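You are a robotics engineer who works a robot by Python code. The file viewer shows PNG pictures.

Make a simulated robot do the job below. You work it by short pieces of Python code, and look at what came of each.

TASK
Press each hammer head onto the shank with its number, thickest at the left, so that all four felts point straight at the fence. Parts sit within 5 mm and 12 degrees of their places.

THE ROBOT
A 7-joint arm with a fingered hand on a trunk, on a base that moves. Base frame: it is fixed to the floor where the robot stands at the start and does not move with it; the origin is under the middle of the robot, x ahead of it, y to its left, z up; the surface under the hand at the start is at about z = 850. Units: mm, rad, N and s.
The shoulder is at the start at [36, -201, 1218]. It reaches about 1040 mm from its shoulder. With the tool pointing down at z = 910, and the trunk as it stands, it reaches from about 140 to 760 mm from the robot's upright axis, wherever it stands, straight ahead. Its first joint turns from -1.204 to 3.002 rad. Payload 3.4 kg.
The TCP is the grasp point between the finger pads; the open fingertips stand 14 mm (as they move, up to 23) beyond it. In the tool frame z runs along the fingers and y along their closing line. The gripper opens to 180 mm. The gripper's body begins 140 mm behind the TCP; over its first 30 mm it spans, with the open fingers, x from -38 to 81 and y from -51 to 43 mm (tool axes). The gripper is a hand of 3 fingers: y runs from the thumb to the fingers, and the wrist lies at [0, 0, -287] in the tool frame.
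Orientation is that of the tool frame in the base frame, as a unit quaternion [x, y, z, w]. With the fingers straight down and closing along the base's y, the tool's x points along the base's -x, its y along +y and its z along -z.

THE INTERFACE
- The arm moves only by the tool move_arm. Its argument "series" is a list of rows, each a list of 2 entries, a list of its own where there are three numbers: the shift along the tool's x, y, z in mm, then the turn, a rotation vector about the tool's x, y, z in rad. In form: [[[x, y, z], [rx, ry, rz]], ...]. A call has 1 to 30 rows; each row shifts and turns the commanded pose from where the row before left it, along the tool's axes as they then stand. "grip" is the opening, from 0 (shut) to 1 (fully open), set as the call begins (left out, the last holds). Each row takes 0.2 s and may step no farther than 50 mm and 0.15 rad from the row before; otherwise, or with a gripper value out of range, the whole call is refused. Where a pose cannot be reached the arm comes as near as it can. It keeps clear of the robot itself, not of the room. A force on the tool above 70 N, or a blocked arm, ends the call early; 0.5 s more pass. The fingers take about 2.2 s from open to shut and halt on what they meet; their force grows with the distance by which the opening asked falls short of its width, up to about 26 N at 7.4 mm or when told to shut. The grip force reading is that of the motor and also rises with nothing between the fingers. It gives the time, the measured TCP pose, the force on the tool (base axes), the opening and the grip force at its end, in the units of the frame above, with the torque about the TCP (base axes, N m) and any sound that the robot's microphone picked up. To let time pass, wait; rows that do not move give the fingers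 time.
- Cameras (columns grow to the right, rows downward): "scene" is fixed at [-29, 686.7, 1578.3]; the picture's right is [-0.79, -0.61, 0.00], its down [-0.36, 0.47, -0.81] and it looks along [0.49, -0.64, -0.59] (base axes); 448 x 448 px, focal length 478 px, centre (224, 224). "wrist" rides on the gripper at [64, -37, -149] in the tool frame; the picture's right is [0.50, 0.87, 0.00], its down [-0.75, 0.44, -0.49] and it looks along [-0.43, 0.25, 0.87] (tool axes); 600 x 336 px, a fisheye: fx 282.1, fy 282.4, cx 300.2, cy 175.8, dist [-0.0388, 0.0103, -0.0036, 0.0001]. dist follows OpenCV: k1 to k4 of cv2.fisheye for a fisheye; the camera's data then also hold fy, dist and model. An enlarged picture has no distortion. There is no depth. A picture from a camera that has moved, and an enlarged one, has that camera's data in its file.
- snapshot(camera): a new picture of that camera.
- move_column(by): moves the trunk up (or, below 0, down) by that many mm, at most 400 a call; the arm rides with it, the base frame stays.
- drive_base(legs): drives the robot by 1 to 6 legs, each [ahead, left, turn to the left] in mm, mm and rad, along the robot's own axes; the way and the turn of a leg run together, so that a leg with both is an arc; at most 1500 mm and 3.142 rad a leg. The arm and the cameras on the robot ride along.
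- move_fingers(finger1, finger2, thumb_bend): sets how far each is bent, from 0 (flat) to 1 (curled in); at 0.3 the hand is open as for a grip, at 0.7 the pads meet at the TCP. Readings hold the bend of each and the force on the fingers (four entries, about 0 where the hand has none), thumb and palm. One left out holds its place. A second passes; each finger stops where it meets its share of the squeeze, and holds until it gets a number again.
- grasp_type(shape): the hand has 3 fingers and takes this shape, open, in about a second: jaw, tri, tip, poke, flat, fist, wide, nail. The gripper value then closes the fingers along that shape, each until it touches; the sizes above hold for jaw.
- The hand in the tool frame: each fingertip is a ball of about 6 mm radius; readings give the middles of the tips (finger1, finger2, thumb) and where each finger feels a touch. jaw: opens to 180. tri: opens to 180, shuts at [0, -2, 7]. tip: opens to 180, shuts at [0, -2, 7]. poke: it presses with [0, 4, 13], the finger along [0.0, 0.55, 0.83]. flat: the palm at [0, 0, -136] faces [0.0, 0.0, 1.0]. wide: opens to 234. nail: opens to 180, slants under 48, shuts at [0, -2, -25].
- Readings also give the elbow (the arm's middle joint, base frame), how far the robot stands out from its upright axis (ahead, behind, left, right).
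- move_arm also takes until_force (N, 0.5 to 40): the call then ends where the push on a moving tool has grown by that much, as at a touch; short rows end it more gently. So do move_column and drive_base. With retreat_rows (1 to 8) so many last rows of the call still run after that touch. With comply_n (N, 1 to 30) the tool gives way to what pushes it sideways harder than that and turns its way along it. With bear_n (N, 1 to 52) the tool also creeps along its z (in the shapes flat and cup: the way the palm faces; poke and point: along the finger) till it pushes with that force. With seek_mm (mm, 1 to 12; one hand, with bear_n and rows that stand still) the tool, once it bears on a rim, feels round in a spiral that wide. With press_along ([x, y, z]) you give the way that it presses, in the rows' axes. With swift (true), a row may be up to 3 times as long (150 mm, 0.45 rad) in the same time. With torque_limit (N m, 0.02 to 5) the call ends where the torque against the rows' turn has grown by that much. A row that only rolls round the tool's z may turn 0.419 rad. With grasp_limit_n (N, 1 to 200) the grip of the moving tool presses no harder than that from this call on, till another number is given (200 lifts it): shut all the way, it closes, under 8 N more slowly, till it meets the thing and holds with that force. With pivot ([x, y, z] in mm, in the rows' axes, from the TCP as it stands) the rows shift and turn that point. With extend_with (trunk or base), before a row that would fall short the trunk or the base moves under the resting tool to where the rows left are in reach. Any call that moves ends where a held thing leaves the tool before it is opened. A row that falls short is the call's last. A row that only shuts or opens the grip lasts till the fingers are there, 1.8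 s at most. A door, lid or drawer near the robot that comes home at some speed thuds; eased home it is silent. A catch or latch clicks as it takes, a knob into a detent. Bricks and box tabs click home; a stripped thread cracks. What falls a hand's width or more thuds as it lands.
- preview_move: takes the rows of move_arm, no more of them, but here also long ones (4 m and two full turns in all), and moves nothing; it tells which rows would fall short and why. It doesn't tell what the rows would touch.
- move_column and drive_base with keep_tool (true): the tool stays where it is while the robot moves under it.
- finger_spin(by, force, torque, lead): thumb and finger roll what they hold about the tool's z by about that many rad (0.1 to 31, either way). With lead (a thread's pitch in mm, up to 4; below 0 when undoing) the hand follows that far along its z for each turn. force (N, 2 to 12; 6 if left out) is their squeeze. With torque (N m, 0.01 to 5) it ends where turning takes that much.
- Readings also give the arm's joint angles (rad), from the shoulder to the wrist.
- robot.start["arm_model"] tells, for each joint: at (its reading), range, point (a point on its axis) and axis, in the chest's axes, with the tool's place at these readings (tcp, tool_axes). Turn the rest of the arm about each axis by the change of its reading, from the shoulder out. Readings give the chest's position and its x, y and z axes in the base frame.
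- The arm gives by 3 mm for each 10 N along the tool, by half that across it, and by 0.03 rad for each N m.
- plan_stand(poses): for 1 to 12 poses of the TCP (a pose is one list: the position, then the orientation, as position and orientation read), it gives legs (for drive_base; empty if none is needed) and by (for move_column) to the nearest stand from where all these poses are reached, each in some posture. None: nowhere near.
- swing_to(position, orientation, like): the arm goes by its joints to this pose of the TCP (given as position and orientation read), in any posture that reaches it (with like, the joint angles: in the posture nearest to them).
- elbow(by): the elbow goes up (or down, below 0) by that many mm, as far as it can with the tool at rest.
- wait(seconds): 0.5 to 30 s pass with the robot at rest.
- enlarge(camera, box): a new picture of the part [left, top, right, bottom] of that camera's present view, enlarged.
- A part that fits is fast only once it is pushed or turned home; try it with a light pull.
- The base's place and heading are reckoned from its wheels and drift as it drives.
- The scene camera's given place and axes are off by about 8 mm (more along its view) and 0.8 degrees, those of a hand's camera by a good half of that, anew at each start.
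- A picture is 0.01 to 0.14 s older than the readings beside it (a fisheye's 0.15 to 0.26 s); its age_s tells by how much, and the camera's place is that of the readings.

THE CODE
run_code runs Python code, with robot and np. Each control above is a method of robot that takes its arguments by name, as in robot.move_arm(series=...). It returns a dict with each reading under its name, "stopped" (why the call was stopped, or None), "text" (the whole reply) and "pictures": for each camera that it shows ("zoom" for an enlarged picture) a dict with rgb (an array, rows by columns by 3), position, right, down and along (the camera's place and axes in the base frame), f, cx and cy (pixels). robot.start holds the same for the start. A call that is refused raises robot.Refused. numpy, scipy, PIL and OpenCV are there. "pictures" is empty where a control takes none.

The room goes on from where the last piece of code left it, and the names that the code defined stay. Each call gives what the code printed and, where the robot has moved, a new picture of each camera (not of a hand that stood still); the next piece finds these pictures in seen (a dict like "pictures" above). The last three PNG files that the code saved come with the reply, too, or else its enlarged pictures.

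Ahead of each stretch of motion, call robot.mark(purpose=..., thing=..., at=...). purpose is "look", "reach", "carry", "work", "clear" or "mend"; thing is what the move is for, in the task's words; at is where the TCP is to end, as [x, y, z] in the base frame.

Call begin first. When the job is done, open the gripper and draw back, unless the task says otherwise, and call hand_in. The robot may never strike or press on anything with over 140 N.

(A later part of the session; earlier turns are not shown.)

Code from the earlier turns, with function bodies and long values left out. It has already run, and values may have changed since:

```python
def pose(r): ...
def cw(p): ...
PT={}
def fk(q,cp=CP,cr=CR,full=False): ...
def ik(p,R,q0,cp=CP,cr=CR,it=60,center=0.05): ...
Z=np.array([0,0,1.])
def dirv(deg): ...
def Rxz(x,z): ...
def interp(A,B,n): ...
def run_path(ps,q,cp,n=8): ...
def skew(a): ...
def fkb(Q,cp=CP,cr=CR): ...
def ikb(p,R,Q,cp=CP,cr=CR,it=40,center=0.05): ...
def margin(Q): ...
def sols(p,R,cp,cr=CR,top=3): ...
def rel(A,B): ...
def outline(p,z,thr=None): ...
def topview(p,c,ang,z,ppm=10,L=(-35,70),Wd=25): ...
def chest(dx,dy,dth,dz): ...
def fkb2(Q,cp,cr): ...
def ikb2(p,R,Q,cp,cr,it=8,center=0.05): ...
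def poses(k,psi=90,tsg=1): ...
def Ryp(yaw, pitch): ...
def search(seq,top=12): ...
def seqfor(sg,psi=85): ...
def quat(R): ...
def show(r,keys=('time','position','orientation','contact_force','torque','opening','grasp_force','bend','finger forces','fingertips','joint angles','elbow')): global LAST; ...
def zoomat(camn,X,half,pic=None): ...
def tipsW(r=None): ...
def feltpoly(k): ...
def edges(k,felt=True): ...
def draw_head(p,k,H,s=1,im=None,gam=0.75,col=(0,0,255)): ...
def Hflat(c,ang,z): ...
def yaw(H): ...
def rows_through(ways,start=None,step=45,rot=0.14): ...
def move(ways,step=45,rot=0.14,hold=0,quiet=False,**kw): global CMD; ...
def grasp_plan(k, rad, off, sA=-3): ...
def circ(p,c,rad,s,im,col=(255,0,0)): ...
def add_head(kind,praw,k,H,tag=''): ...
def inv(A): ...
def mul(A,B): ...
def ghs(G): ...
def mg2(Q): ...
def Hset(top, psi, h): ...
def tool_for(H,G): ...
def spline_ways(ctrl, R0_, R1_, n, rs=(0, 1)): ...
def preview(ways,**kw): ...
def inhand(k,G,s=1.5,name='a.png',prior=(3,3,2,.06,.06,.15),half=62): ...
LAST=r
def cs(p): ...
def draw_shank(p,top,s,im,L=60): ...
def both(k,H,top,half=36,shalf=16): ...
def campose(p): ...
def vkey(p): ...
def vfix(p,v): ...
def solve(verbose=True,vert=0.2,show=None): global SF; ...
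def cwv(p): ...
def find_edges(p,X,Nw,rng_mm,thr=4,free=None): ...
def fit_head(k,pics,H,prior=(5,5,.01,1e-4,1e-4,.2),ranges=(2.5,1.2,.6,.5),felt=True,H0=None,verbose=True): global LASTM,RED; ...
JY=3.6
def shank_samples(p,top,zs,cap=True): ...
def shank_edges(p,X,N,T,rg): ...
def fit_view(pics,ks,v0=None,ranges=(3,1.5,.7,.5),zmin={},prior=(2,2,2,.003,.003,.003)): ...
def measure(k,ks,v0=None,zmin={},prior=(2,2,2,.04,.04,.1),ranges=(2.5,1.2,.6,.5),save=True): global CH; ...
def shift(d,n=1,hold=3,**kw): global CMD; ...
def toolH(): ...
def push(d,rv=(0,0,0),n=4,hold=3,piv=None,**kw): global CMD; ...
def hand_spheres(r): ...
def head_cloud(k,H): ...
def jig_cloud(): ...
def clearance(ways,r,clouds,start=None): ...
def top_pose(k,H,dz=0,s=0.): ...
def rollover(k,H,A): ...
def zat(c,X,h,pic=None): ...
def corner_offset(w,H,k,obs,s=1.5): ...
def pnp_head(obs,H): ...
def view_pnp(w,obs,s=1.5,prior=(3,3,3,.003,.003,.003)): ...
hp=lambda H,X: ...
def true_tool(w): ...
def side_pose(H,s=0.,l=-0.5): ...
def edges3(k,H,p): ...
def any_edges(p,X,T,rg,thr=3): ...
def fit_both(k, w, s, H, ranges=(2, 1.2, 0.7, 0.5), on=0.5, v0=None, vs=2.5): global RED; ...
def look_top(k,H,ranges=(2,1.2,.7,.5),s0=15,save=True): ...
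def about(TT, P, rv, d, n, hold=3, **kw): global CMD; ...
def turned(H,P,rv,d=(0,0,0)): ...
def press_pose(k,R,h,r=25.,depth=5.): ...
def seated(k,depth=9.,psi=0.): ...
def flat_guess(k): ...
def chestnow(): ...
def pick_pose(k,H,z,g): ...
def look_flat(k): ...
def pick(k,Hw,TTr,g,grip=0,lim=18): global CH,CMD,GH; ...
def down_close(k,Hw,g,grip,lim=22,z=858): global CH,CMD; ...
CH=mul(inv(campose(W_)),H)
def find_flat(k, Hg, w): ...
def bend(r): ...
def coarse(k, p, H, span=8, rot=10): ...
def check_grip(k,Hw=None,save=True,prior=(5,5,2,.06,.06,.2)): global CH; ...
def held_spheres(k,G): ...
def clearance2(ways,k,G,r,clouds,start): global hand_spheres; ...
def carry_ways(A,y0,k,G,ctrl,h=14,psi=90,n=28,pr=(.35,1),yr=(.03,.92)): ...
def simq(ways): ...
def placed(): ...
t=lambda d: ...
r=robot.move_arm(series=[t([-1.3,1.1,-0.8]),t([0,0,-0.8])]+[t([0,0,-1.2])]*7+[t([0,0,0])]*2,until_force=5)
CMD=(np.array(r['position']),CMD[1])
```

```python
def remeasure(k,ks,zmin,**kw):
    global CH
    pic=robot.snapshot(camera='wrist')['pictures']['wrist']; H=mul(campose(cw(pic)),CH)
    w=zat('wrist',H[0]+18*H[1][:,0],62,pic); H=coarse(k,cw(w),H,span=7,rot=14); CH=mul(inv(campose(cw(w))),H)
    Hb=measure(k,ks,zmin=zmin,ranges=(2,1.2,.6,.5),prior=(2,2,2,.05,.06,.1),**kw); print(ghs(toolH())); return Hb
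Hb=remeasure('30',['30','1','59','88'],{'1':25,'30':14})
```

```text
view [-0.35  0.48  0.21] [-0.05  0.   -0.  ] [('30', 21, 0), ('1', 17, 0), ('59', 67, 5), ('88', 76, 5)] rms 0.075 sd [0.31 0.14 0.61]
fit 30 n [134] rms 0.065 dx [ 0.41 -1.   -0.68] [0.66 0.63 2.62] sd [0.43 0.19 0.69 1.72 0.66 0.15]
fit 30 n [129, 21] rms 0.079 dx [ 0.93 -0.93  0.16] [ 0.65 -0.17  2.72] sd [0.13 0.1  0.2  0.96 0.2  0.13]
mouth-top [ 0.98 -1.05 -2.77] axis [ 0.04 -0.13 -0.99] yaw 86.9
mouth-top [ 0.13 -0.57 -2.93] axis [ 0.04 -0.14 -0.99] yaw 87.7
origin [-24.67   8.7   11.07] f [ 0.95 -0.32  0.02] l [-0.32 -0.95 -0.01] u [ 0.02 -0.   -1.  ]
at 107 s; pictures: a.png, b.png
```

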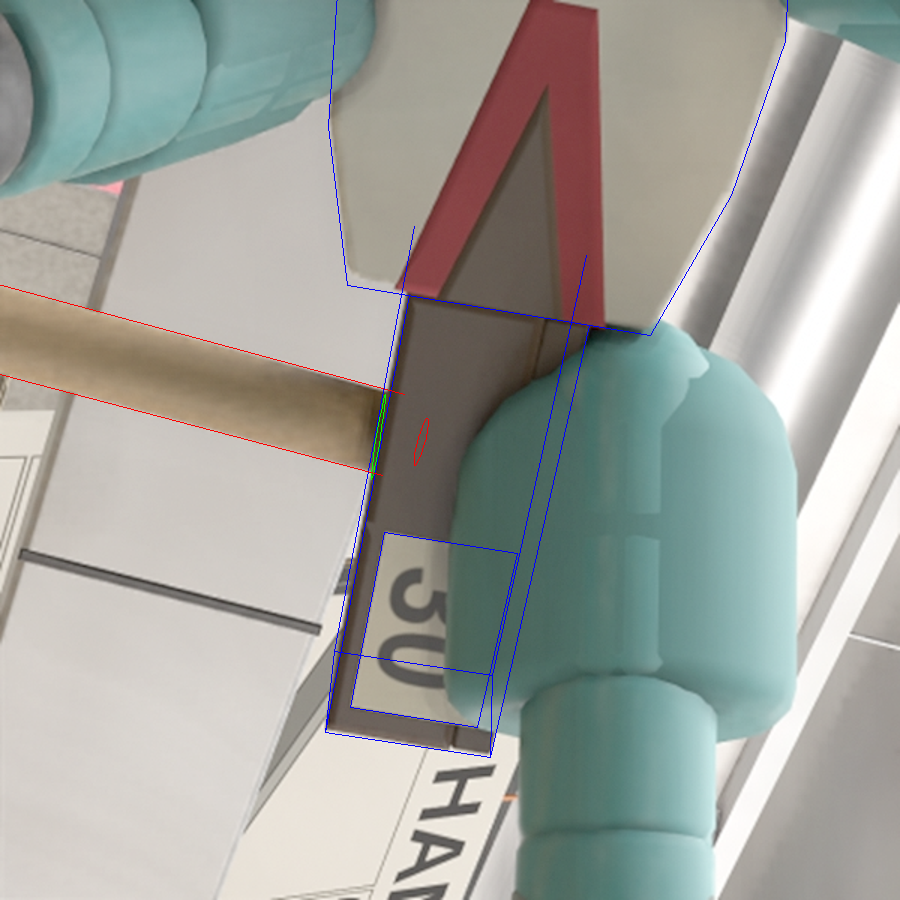

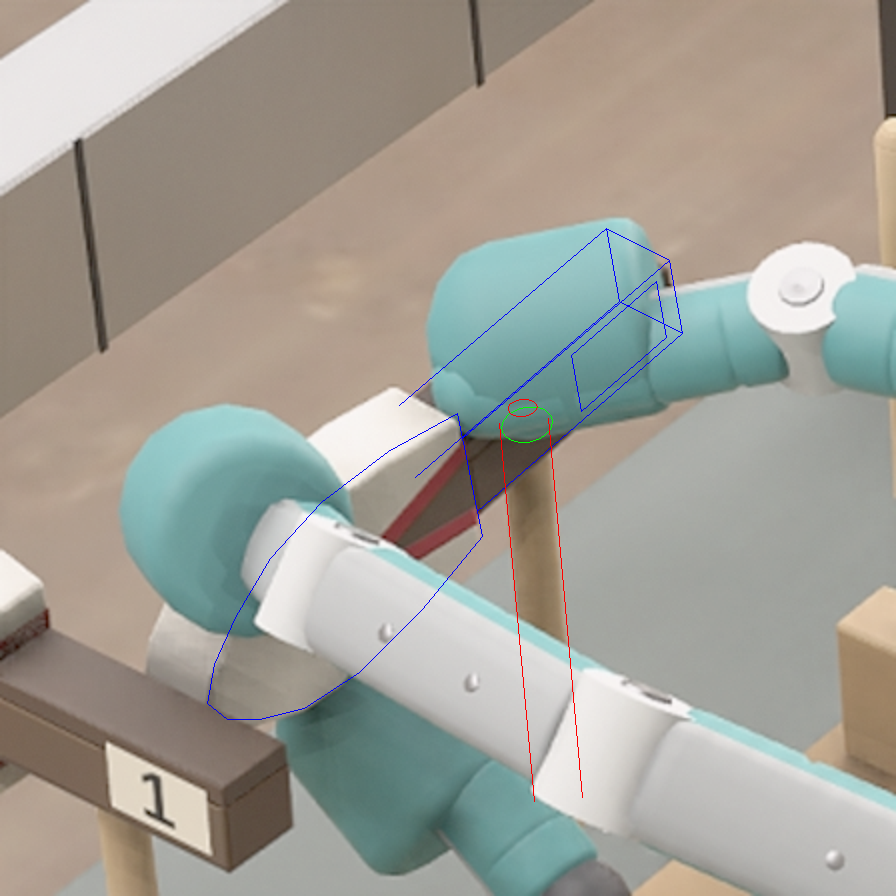

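```python
push([0,-0.5,-2.5],[0.16,0.02,0],n=5,until_force=4)
Hb=remeasure('30',['30','1','59','88'],{'1':25,'30':14})
```

```text
stopped: None | time: 108.6 ; position: [531.7, 172.4, 993.5] ; contact_force: [1.8, -1.5, 7.3] ; torque: [-0.18, -0.08, 0.02] ; grasp_force: 18.9 ; finger forces: [11.5, 11.2, 0.0, 0.0, 15.8, 0.0] ; fingertips: [[22.0, 8.9, 8.3], [-13.8, 14.8, 5.8], [0.2, -18.0, 8.4]]
  extra {'mean force': [1.68, -1.84, 6.77], 'touch': [[19.6, 5.8, 8.0], [-15.1, 12.0, 7.0], [0.9, -14.5, 8.2]], "joints allow a turn about the tool's z of": [2.443, -5.585]}
view [-0.54  1.21  0.38] [ 0.01 -0.03  0.07] [('30', 17, 0), ('1', 18, 0), ('59', 65, 5), ('88', 77, 5)] rms 0.085 sd [0.32 0.14 0.61]
fit 30 n [132] rms 0.067 dx [ 0.35 -0.96 -0.66] [ 0.08 -0.31  1.88] sd [0.46 0.19 0.72 1.71 0.68 0.15]
fit 30 n [123, 39] rms 0.069 dx [ 1.09 -0.96  0.39] [-0.92 -0.18  1.99] sd [0.12 0.13 0.17 1.14 0.19 0.13]
mouth-top [ 0.22 -0.57 -3.95] axis [ 0.02 -0.   -1.  ] yaw 88.1
mouth-top [-0.75  0.13 -3.95] axis [ 0.04 -0.   -1.  ] yaw 87.9
origin [-23.4    9.07  10.7 ] f [ 0.94 -0.35  0.02] l [-0.35 -0.94  0.01] u [ 0.01 -0.01 -1.  ]
at 109 s; pictures: scene, wrist, a.png, b.png
```

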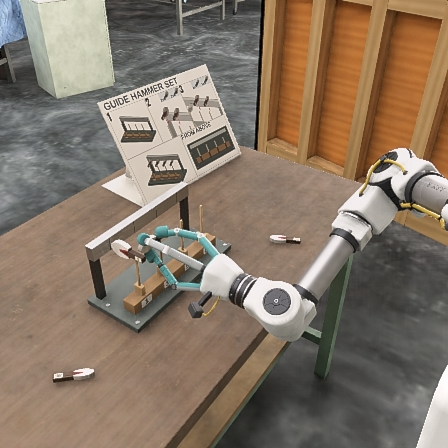

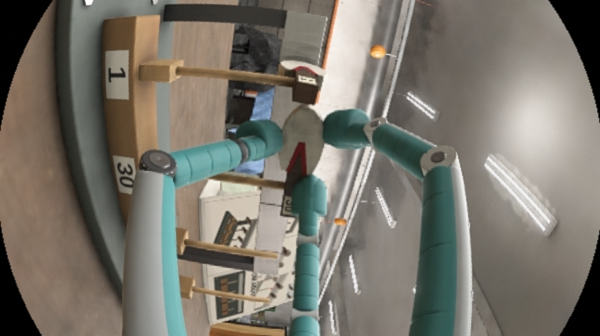

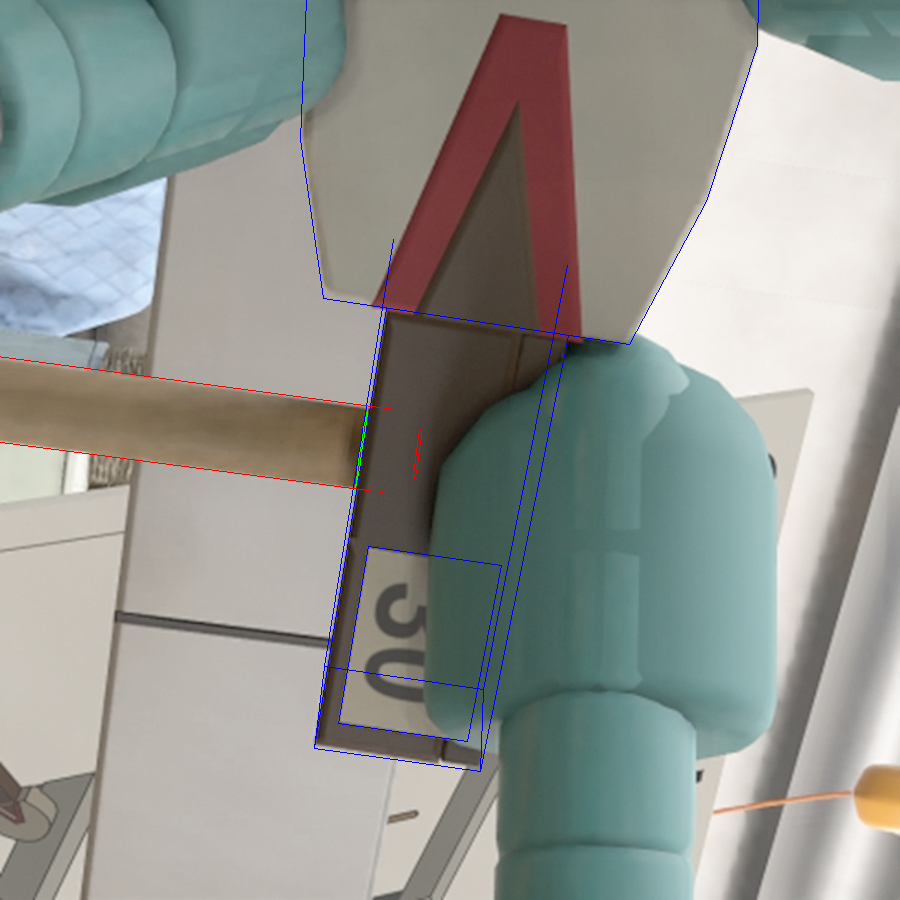

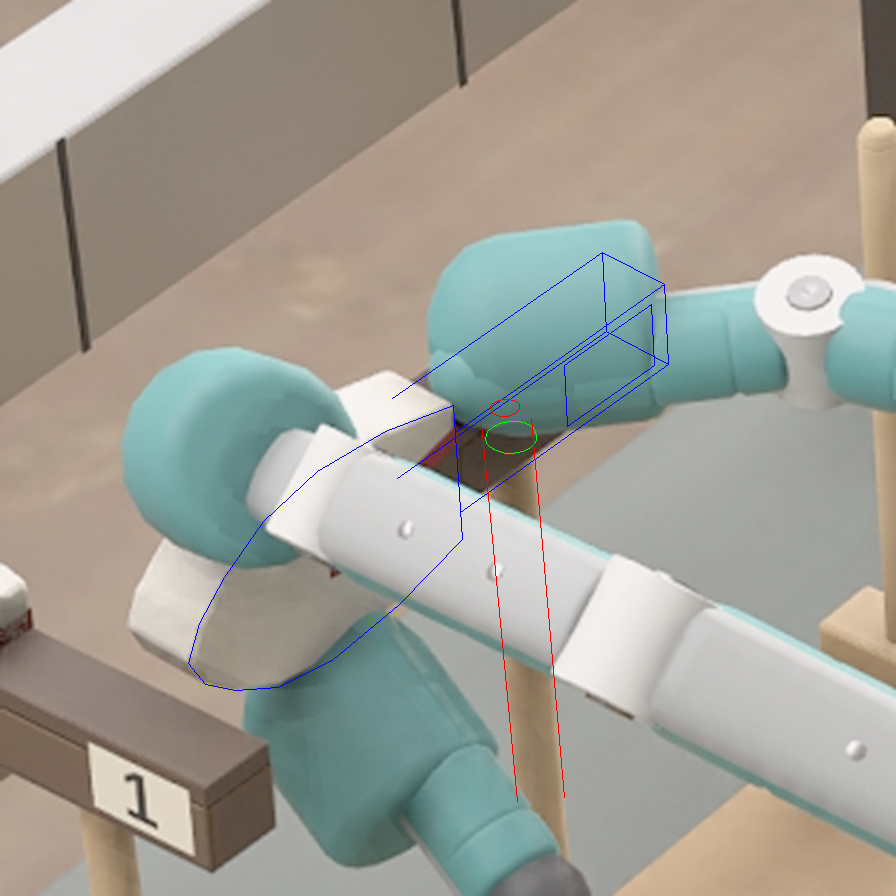

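```python
robot.mark(purpose='clear',thing='hammer head 30',at=[515,172,995])
push([-0.3,-0.3,2.2],[-0.15,0,0],n=3,hold=0,piv=np.array([0,0,8.]))
r=robot.move_arm(series=[[[0,0,0],[0,0,0]]]*3,grip=0.335); show(r)
CH=mul(inv(campose(cw(robot.snapshot(camera='wrist')['pictures']['wrist']))),Hb)
Hb=remeasure('30',['30','1','59','88'],{'1':25,'30':14})
TT=true_tool(seen['wrist']); print(TT[0])
def rollover(k,H,A):
    B=top_pose(k,H,28); z=A[1][:,2]
    W=[(A[0]-z*10,A[1])]
    W+=spline_ways([W[0][0],A[0]-z*34+Z*8,(A[0]+B[0])/2-z*24+Z*42,B[0]+Z*14,B[0]],A[1],B[1],14,(0.0,0.92))
    return W
ways=rollover('30',Hb,TT)
clearance(ways,36,{'head':head_cloud('30',Hb),'others':placed(),'jig':jig_cloud()},TT)
```

```text
stopped: None | time: 109.7 ; position: [532.5, 173.6, 993.6] ; contact_force: [2.1, -0.5, 2.9] ; torque: [-0.08, -0.02, 0.03] ; grasp_force: 17.4 ; finger forces: [10.3, 8.6, 0.1, 0.0, 16.4, 0.0] ; fingertips: [[22.0, 8.9, 8.3], [-13.8, 12.7, 5.9], [0.0, -19.0, 7.6]]
  extra {'touch': [[19.6, 6.8, 9.1], [-15.3, 9.2, 6.9], [1.2, -16.3, 7.6]], "joints allow a turn about the tool's z of": [2.618, -5.585]}
stopped: None | time: 112.3 ; position: [531.0, 172.2, 991.3] ; orientation: [0.535, 0.456, 0.562, 0.435] ; contact_force: [-0.6, 0.0, 1.4] ; torque: [-0.06, 0.01, -0.04] ; opening: 62.0 ; grasp_force: 0.1 ; bend: [0.56, 0.56, 0.56] ; finger forces: [0.1, 0.9, 0.0, 0.0, 0.1, 0.0] ; fingertips: [[32.0, 17.8, 7.4], [-32.6, 20.3, 6.8], [-0.1, -36.7, 6.8]] ; joint angles: [1.302, 0.831, -2.094, 2.103, -0.707, -1.468, 2.271] ; elbow: [194.0, -169.2, 1117.5]
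  extra {'mean force': [0.31, -0.03, 1.23], 'touch': [None, [-34.3, 14.0, 7.6], None], "joints allow a turn about the tool's z of": [2.618, -5.585]}
view [-0.64  0.13 -0.97] [-0.12  0.01  0.03] [('30', 22, 0), ('1', 19, 0), ('59', 67, 5), ('88', 77, 5)] rms 0.072 sd [0.3  0.14 0.65]
fit 30 n [162] rms 0.071 dx [ 0.65 -0.5  -1.12] [ 1.32 -1.79  0.29] sd [0.41 0.2  0.67 1.51 0.65 0.17]
fit 30 n [156, 92] rms 0.078 dx [ 0.69 -0.79 -0.91] [-2.   -2.17  0.37] sd [0.07 0.06 0.05 0.49 0.15 0.11]
mouth-top [-0.35 -0.16 -4.33] axis [ 0.01  0.02 -1.  ] yaw 89.8
mouth-top [-0.22 -0.13 -4.03] axis [ 0.07  0.03 -1.  ] yaw 90.2
origin [-23.73   7.11  11.81] f [ 0.98 -0.18 -0.02] l [-0.18 -0.98  0.06] u [-0.03 -0.06 -1.  ]
[531.12 172.67 991.4 ]
head [-4, 2, 6, 10, 14, 17, 21, 24, 25, 25, 23, 22, 19, 16, 14]
others [15, 16, 18, 22, 26, 31, 35, 37, 37, 36, 33, 30, 27, 23, 21]
jig [9, 14, 18, 22, 26, 30, 34, 37, 39, 39, 39, 39, 39, 38, 35]
table [69, 72, 85, 94, 103, 112, 122, 130, 138, 145, 151, 156, 160, 163, 160]
at 112 s; pictures: scene, wrist, a.png, b.png
```

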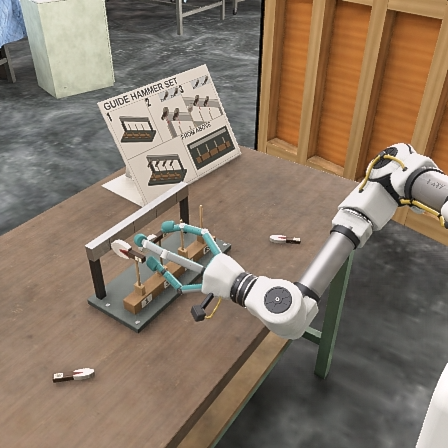

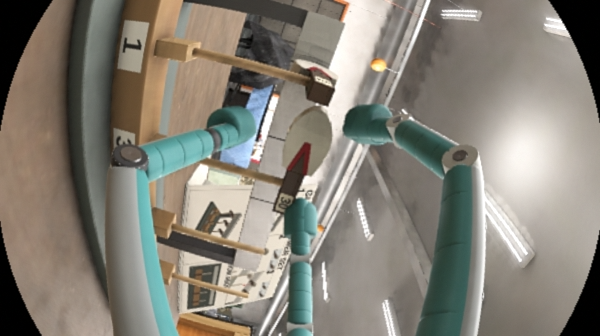

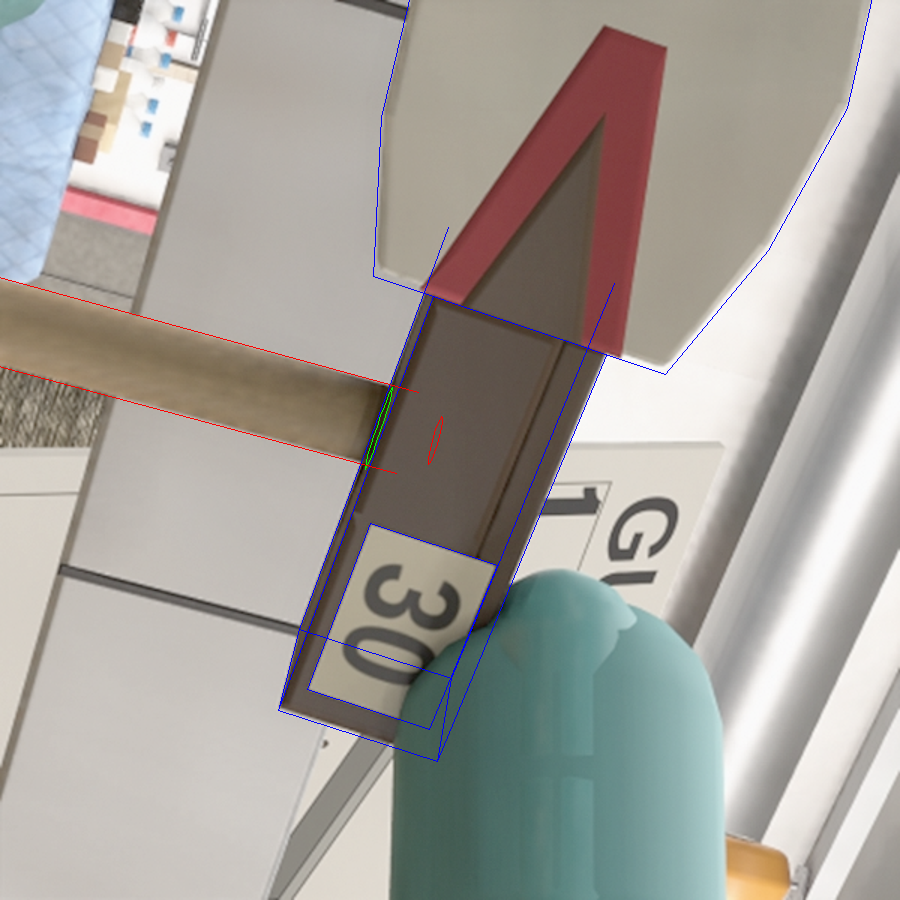

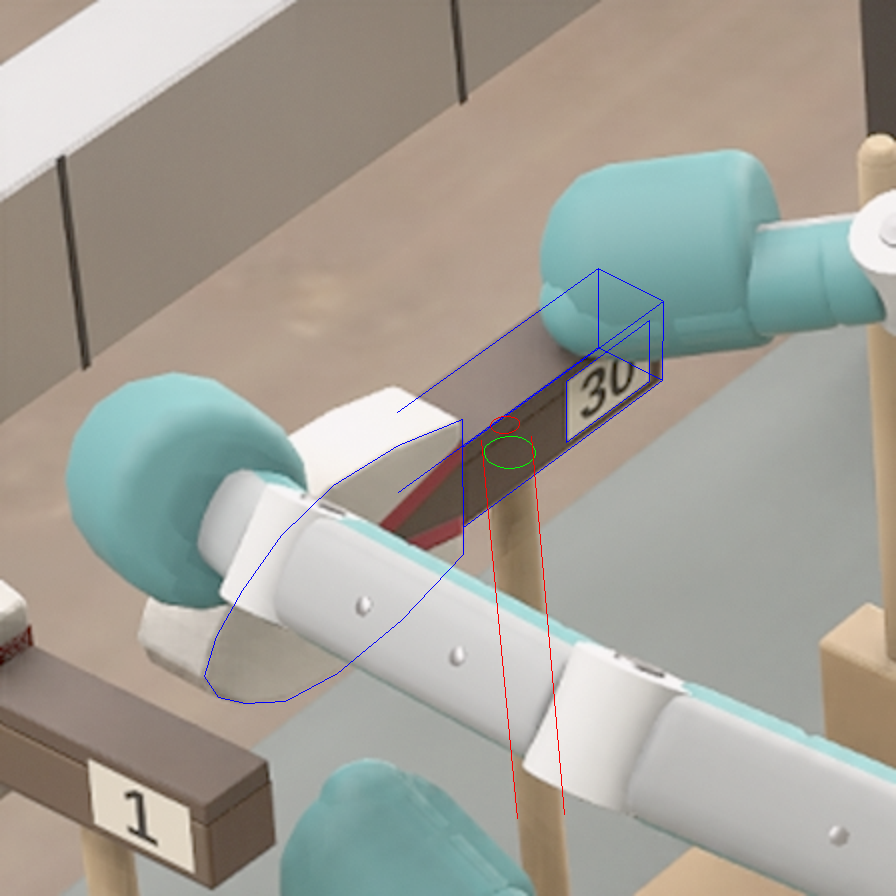

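```python
A=(TT[0]+Z*4.5,TT[1]); ways=[A]+rollover('30',Hb,A)
clearance(ways,36,{'head':head_cloud('30',Hb),'others':placed(),'jig':jig_cloud()},TT)
CMD=TT
robot.mark(purpose='reach',thing='hammer head 30',at=[float(x) for x in top_pose('30',Hb,2.5)[0]])
r=move(ways,hold=3); print(ways[-1][0])
Ht,TT=look_top('30',Hb,ranges=(3,2,1.2,.7,.5))
```

```text
head [-3, 0, 5, 9, 13, 17, 21, 24, 27, 27, 26, 24, 22, 19, 16, 14]
others [16, 19, 20, 22, 26, 30, 34, 38, 39, 38, 37, 34, 31, 27, 23, 21]
jig [9, 12, 17, 21, 25, 29, 33, 36, 40, 40, 40, 40, 39, 39, 38, 35]
table [70, 73, 76, 89, 99, 107, 116, 125, 133, 140, 147, 153, 157, 161, 163, 160]
stopped: None | time: 116.2 ; position: [547.3, 147.7, 1028.1] ; orientation: [0.683, 0.73, 0.001, 0.0] ; contact_force: [-0.9, -0.2, 0.0] ; torque: [-0.04, 0.0, 0.02] ; opening: 61.1 ; grasp_force: 0.1 ; bend: [0.56, 0.57, 0.56] ; finger forces: [0.0, 0.1, 0.0, 0.0, 0.1, 0.1] ; fingertips: [[32.0, 18.3, 7.4], [-30.9, 17.9, 7.8], [-0.1, -36.7, 6.8]] ; joint angles: [1.946, 0.569, -1.782, 1.571, 1.838, -1.536, 0.897] ; elbow: [258.7, -86.3, 1324.2]
  extra {'mean force': [0.13, 0.23, -0.14], "joints allow a turn about the tool's z of": [2.443, -3.84]}
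[ 548.04  148.84 1027.67]
n [(0, 94), (1, 139), (1, 88)] mouth-top [-0.1  -0.18 -4.09] axis [ 0.07  0.03 -1.  ] yaw 90.4 view [-0.57  0.26  0.9 ] sd [0.36 0.33 0.37 0.2  0.34 0.16 0.45 0.58 1.32]
tool [ 547.85  148.46 1028.57] [547.3, 147.7, 1028.1]
tips in head [array([ 32.44, -25.15, -24.02]), array([-30.46, -26.06, -23.69]), array([  0.35, -30.6 ,  30.72])]
at 116 s; pictures: scene, wrist, a.png, b.png
```

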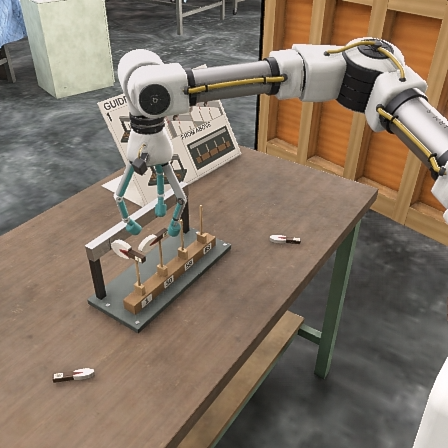

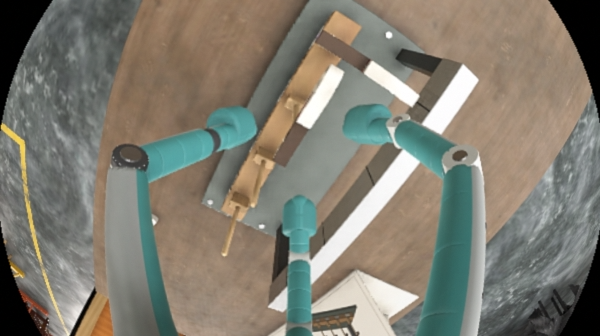

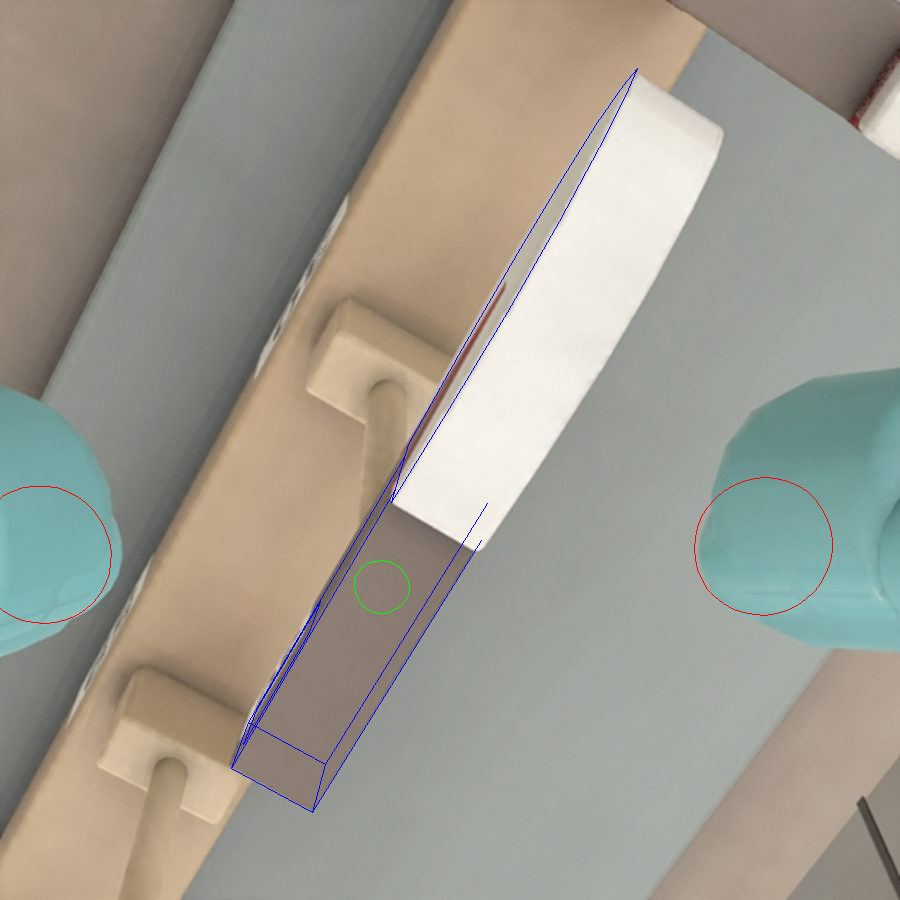

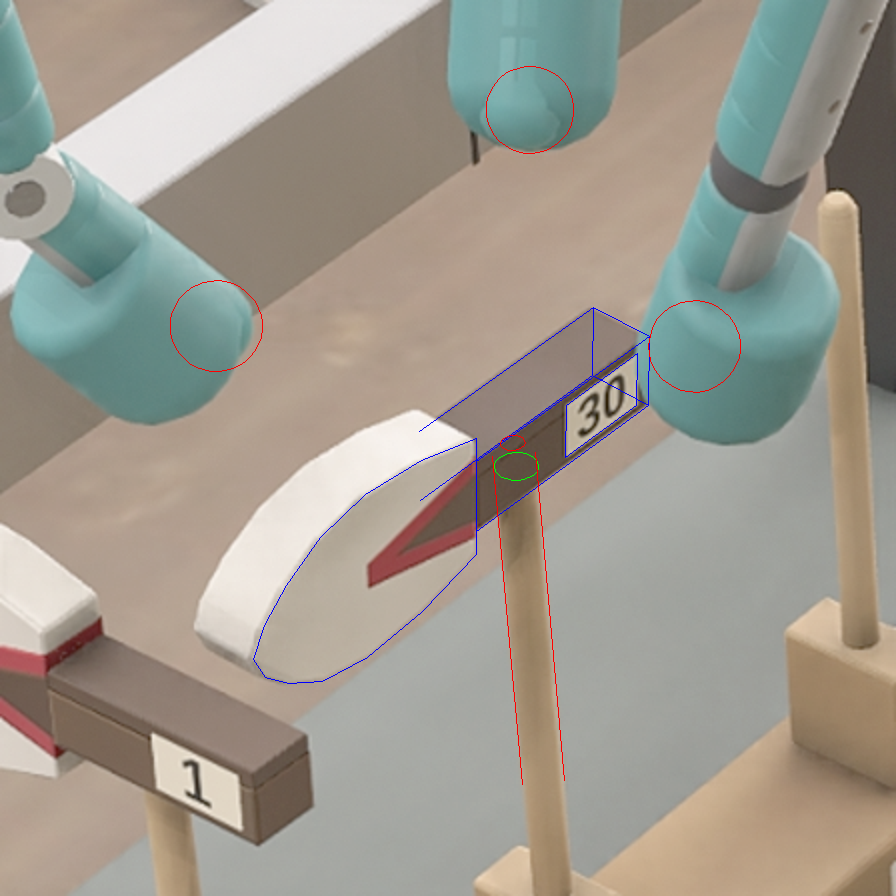

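```python
def top_grip(k,H,TT,l=-1.8):
    global CMD
    f=H[1][:,0].copy(); f[2]=0; R=Rxz(f,-Z); c=H[0]+H[1][:,1]*l; c=c+R[:,0]*((PT['sh'+k]-c)@R[:,0])
    B=(c+R[:,1]*4.6+Z*7,R); CMD=TT
    r=move([B],step=9,grip=0.19,hold=1,quiet=True); print(B[0],r['position'])
    r=robot.move_arm(series=[[[0,0,0],[0,0,0]]]*4,grip=0,grasp_limit_n=7); show(r,('time','position','contact_force','torque','grasp_force','finger forces','fingertips'))
    return look_top(k,H)
Ht,TT=top_grip('30',Ht,TT)
```

```text
[ 548.57  149.13 1002.4 ] [549.4, 150.1, 1002.8]
stopped: None | time: 119.2 ; position: [549.4, 149.9, 1002.3] ; contact_force: [1.7, 0.3, -0.7] ; torque: [-0.02, 0.01, -0.02] ; grasp_force: 6.9 ; finger forces: [6.4, 6.0, 0.0, 0.0, 6.4, 0.1] ; fingertips: [[4.3, 4.6, 6.6], [-4.5, 4.3, 7.3], [0.7, -15.2, 5.9]]
  extra {'mean force': [0.14, 0.04, 0.05], 'touch': [[2.5, 0.8, 6.8], [-2.9, 0.0, 6.7], [0.0, -11.2, 5.5]], "joints allow a turn about the tool's z of": [2.094, -3.84]}
n [(0, 89), (1, 82), (1, 48)] mouth-top [-0.17 -0.22 -4.3 ] axis [ 0.03  0.02 -1.  ] yaw 89.9 view [-0.7  -1.05  0.12] sd [0.38 0.35 0.43 0.5  0.44 0.26 0.44 0.58 1.19]
tool [ 549.91  149.56 1002.83] [549.4, 149.9, 1002.3]
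tips in head [array([  5.08,  -2.37, -10.24]), array([ -3.74,  -1.92, -10.  ]), array([ 1.34, -3.78,  9.49])]
at 119 s; pictures: scene, wrist, a.png, b.png
```

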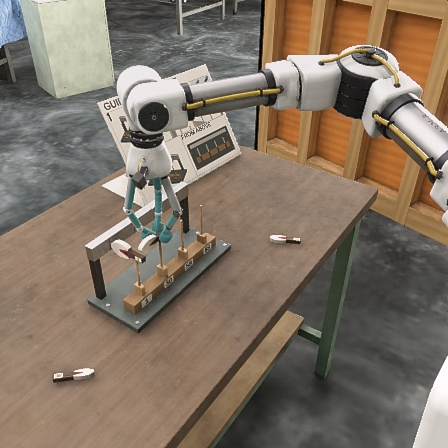

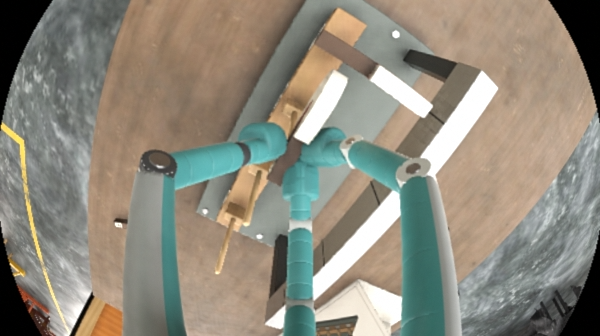

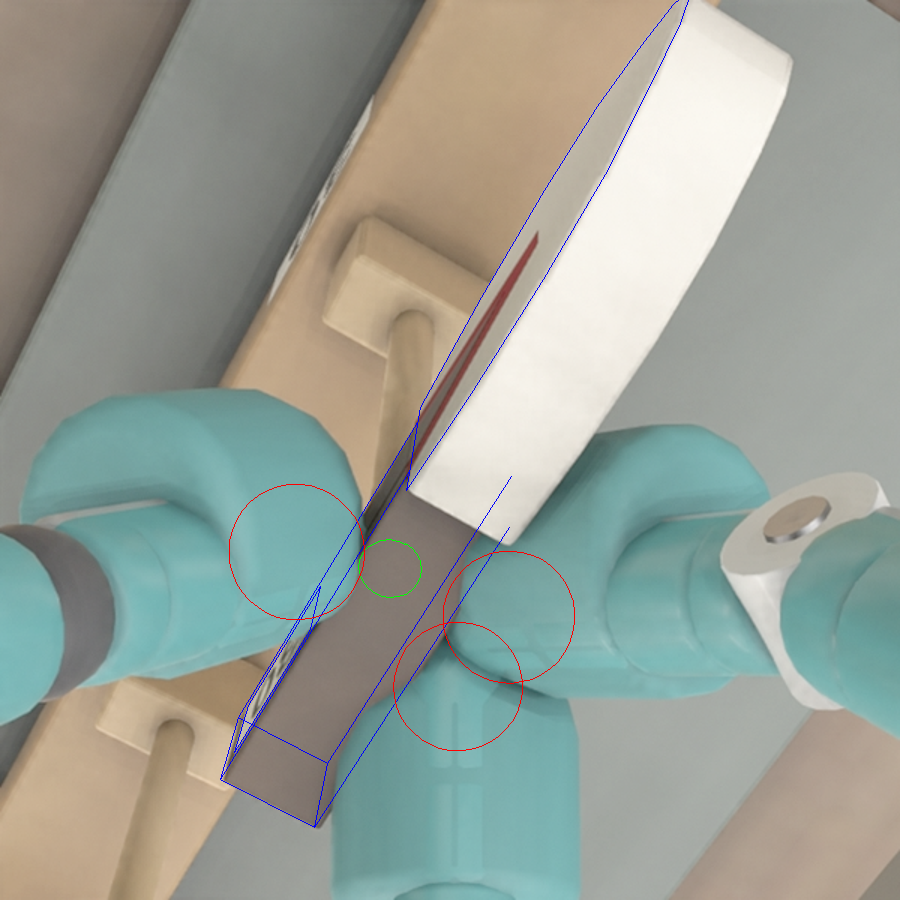

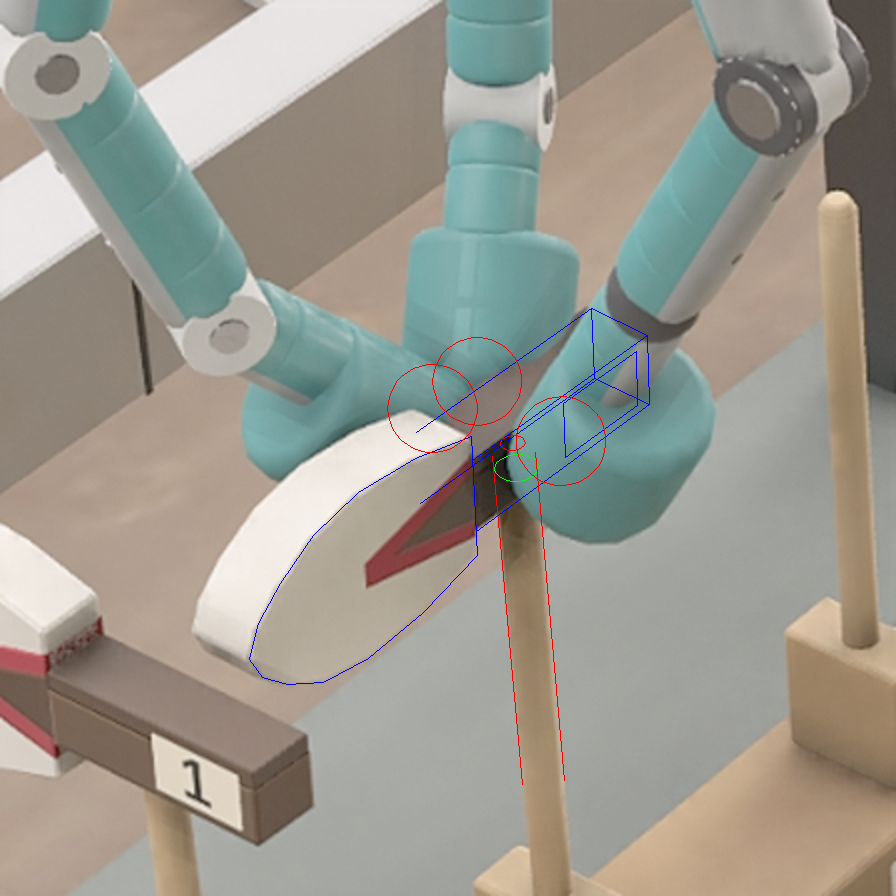

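```python
robot.mark(purpose='work',thing='hammer head 30',at=[545,143,995])
P=PT['sh30']-Z*2; rv=np.array([0,0,-np.radians(yaw(Ht)-JY+2.0)])
about(TT,P,rv,[0,-1.2,-2.5],12,grip=0,grasp_limit_n=12,until_force=10)
Ht,TT=look_top('30',turned(Ht,P,rv*0.98,[0,0,0]),ranges=(4,3,2,1.2,.7,.5))
```

```text
stopped: None | time: 122.4 ; position: [543.5, 142.4, 1002.8] ; contact_force: [2.1, 0.5, 3.4] ; torque: [0.03, -0.05, -0.02] ; grasp_force: 11.5 ; finger forces: [12.2, 11.9, 0.0, 0.1, 12.8, 0.0] ; fingertips: [[4.3, 4.6, 6.6], [-4.3, 4.0, 5.9], [-0.3, -14.2, 6.0]] ; joint angles: [1.991, 0.564, -1.918, 1.588, 1.887, -1.429, 2.489]
  extra {'mean force': [2.05, 0.27, 3.18], 'touch': [[2.0, 1.0, 6.8], [-2.9, 2.2, 6.1], [-0.4, -11.0, 6.4]], "joints allow a turn about the tool's z of": [0.524, -5.411]}
n [(0, 103), (1, 49), (1, 46)] mouth-top [ 0.22  0.04 -4.43] axis [ 0.06 -0.   -1.  ] yaw 0.3 view [-1.25  1.09  0.07] sd [0.36 0.33 0.38 0.32 0.29 0.16 0.65 0.38 1.11]
tool [ 544.41  143.39 1000.39] [543.5, 142.4, 1002.8]
tips in head [array([  3.59,  -0.18, -10.22]), array([-4.91, -1.48, -9.29]), array([-0.2 , -1.25,  8.74])]
at 122 s; pictures: scene, wrist, a.png, b.png
```

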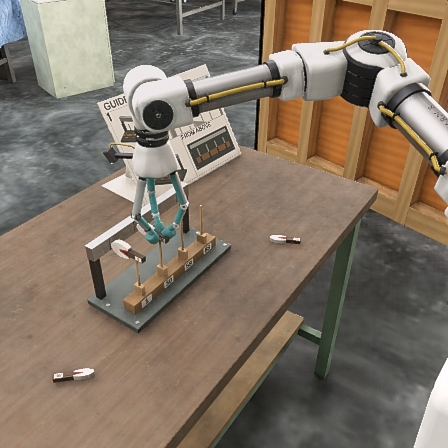

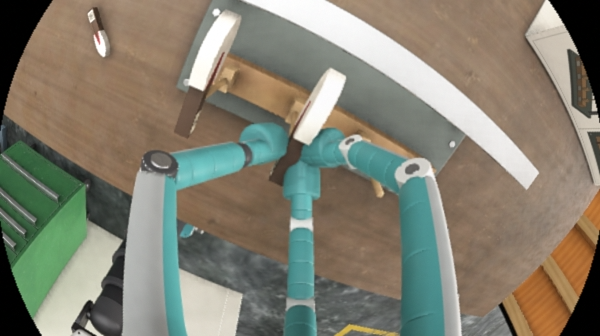

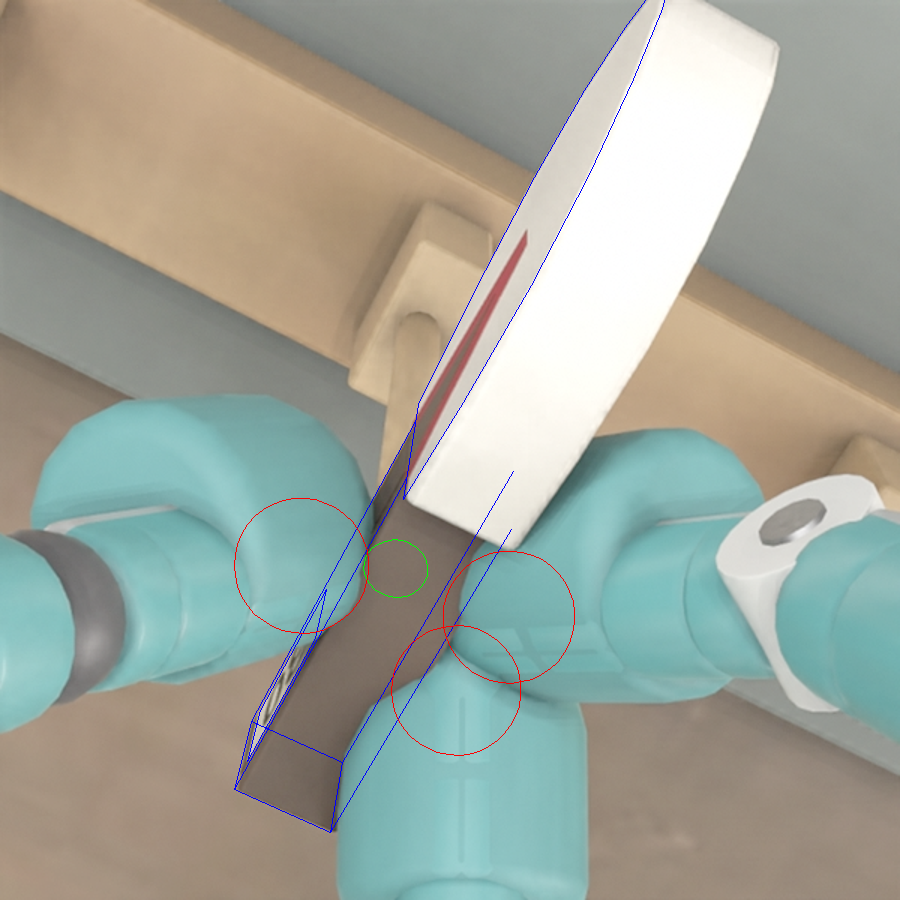

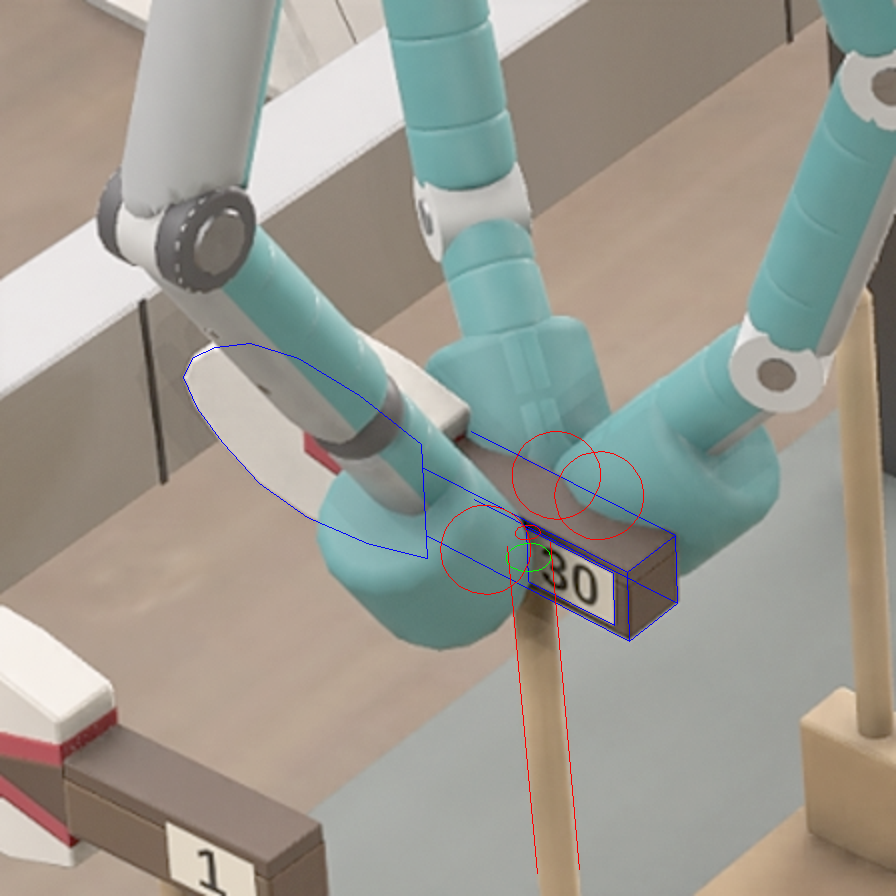

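```python
import inspect
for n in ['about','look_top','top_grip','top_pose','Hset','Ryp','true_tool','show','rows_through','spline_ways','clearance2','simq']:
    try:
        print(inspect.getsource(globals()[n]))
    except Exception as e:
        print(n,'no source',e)
Ht,TT=look_top('30',Ht)
s=robot.snapshot(camera='scene')
from PIL import Image
Image.fromarray(s['pictures']['scene']['rgb']).resize((896,896)).save('c.png')
```

```text
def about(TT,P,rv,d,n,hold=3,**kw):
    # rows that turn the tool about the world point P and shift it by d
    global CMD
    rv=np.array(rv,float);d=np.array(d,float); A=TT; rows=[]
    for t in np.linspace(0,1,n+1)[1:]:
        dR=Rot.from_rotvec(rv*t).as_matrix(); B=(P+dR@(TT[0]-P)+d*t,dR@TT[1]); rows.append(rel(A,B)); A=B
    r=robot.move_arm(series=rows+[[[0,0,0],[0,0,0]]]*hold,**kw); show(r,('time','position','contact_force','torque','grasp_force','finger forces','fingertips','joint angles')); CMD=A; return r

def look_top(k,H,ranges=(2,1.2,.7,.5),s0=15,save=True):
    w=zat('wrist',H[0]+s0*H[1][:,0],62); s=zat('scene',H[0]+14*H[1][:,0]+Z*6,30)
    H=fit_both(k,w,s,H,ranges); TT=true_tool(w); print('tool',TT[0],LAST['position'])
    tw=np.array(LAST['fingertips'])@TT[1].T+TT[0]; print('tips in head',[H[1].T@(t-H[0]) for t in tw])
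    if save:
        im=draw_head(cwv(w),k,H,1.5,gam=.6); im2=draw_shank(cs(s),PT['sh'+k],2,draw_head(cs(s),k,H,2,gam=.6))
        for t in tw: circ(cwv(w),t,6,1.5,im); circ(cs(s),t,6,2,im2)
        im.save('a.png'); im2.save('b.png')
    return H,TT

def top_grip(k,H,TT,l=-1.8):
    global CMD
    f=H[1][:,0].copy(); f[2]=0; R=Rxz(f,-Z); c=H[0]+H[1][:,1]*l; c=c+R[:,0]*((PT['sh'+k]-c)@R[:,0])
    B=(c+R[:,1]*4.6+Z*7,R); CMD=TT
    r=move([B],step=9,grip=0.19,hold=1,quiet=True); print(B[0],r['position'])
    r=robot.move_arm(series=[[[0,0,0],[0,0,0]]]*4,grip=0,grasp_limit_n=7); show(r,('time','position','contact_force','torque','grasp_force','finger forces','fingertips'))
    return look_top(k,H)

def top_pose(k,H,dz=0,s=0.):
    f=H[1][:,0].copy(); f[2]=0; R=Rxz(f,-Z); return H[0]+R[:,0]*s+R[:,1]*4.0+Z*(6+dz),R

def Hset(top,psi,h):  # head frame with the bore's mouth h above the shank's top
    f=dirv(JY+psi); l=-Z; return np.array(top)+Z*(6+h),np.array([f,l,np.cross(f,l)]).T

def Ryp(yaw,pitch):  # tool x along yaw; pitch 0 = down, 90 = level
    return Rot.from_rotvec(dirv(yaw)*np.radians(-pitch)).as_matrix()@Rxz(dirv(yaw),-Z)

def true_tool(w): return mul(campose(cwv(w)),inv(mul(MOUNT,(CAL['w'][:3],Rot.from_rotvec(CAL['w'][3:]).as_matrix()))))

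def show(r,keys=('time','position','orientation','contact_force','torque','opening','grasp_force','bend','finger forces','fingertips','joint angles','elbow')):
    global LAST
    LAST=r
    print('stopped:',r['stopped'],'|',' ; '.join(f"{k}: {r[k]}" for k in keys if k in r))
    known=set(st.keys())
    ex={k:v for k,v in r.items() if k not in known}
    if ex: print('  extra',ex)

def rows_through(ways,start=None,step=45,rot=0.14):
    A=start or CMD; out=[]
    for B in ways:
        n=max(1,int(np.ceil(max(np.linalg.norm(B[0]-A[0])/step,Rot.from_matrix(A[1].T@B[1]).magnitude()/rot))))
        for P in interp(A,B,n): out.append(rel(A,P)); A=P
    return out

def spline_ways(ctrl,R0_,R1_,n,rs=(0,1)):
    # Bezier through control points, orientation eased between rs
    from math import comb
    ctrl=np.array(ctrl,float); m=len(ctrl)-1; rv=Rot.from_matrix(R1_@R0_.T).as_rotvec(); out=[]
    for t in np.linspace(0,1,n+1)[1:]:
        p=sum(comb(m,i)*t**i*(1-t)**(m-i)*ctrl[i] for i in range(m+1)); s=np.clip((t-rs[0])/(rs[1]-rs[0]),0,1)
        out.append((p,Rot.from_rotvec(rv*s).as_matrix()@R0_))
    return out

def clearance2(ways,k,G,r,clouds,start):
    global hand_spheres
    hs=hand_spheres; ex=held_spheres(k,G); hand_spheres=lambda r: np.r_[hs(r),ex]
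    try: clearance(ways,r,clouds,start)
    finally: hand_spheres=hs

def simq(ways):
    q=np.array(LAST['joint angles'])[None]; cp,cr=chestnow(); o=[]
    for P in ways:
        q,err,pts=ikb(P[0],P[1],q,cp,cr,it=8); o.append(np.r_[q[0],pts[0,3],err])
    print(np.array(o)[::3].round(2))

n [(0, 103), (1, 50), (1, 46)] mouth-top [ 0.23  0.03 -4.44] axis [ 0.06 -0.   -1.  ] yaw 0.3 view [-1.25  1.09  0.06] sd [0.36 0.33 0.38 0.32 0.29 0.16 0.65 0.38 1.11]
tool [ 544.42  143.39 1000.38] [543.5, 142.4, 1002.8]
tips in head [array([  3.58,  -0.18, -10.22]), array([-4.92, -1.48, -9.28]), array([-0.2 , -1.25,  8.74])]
at 122 s; pictures: a.png, b.png, c.png
```

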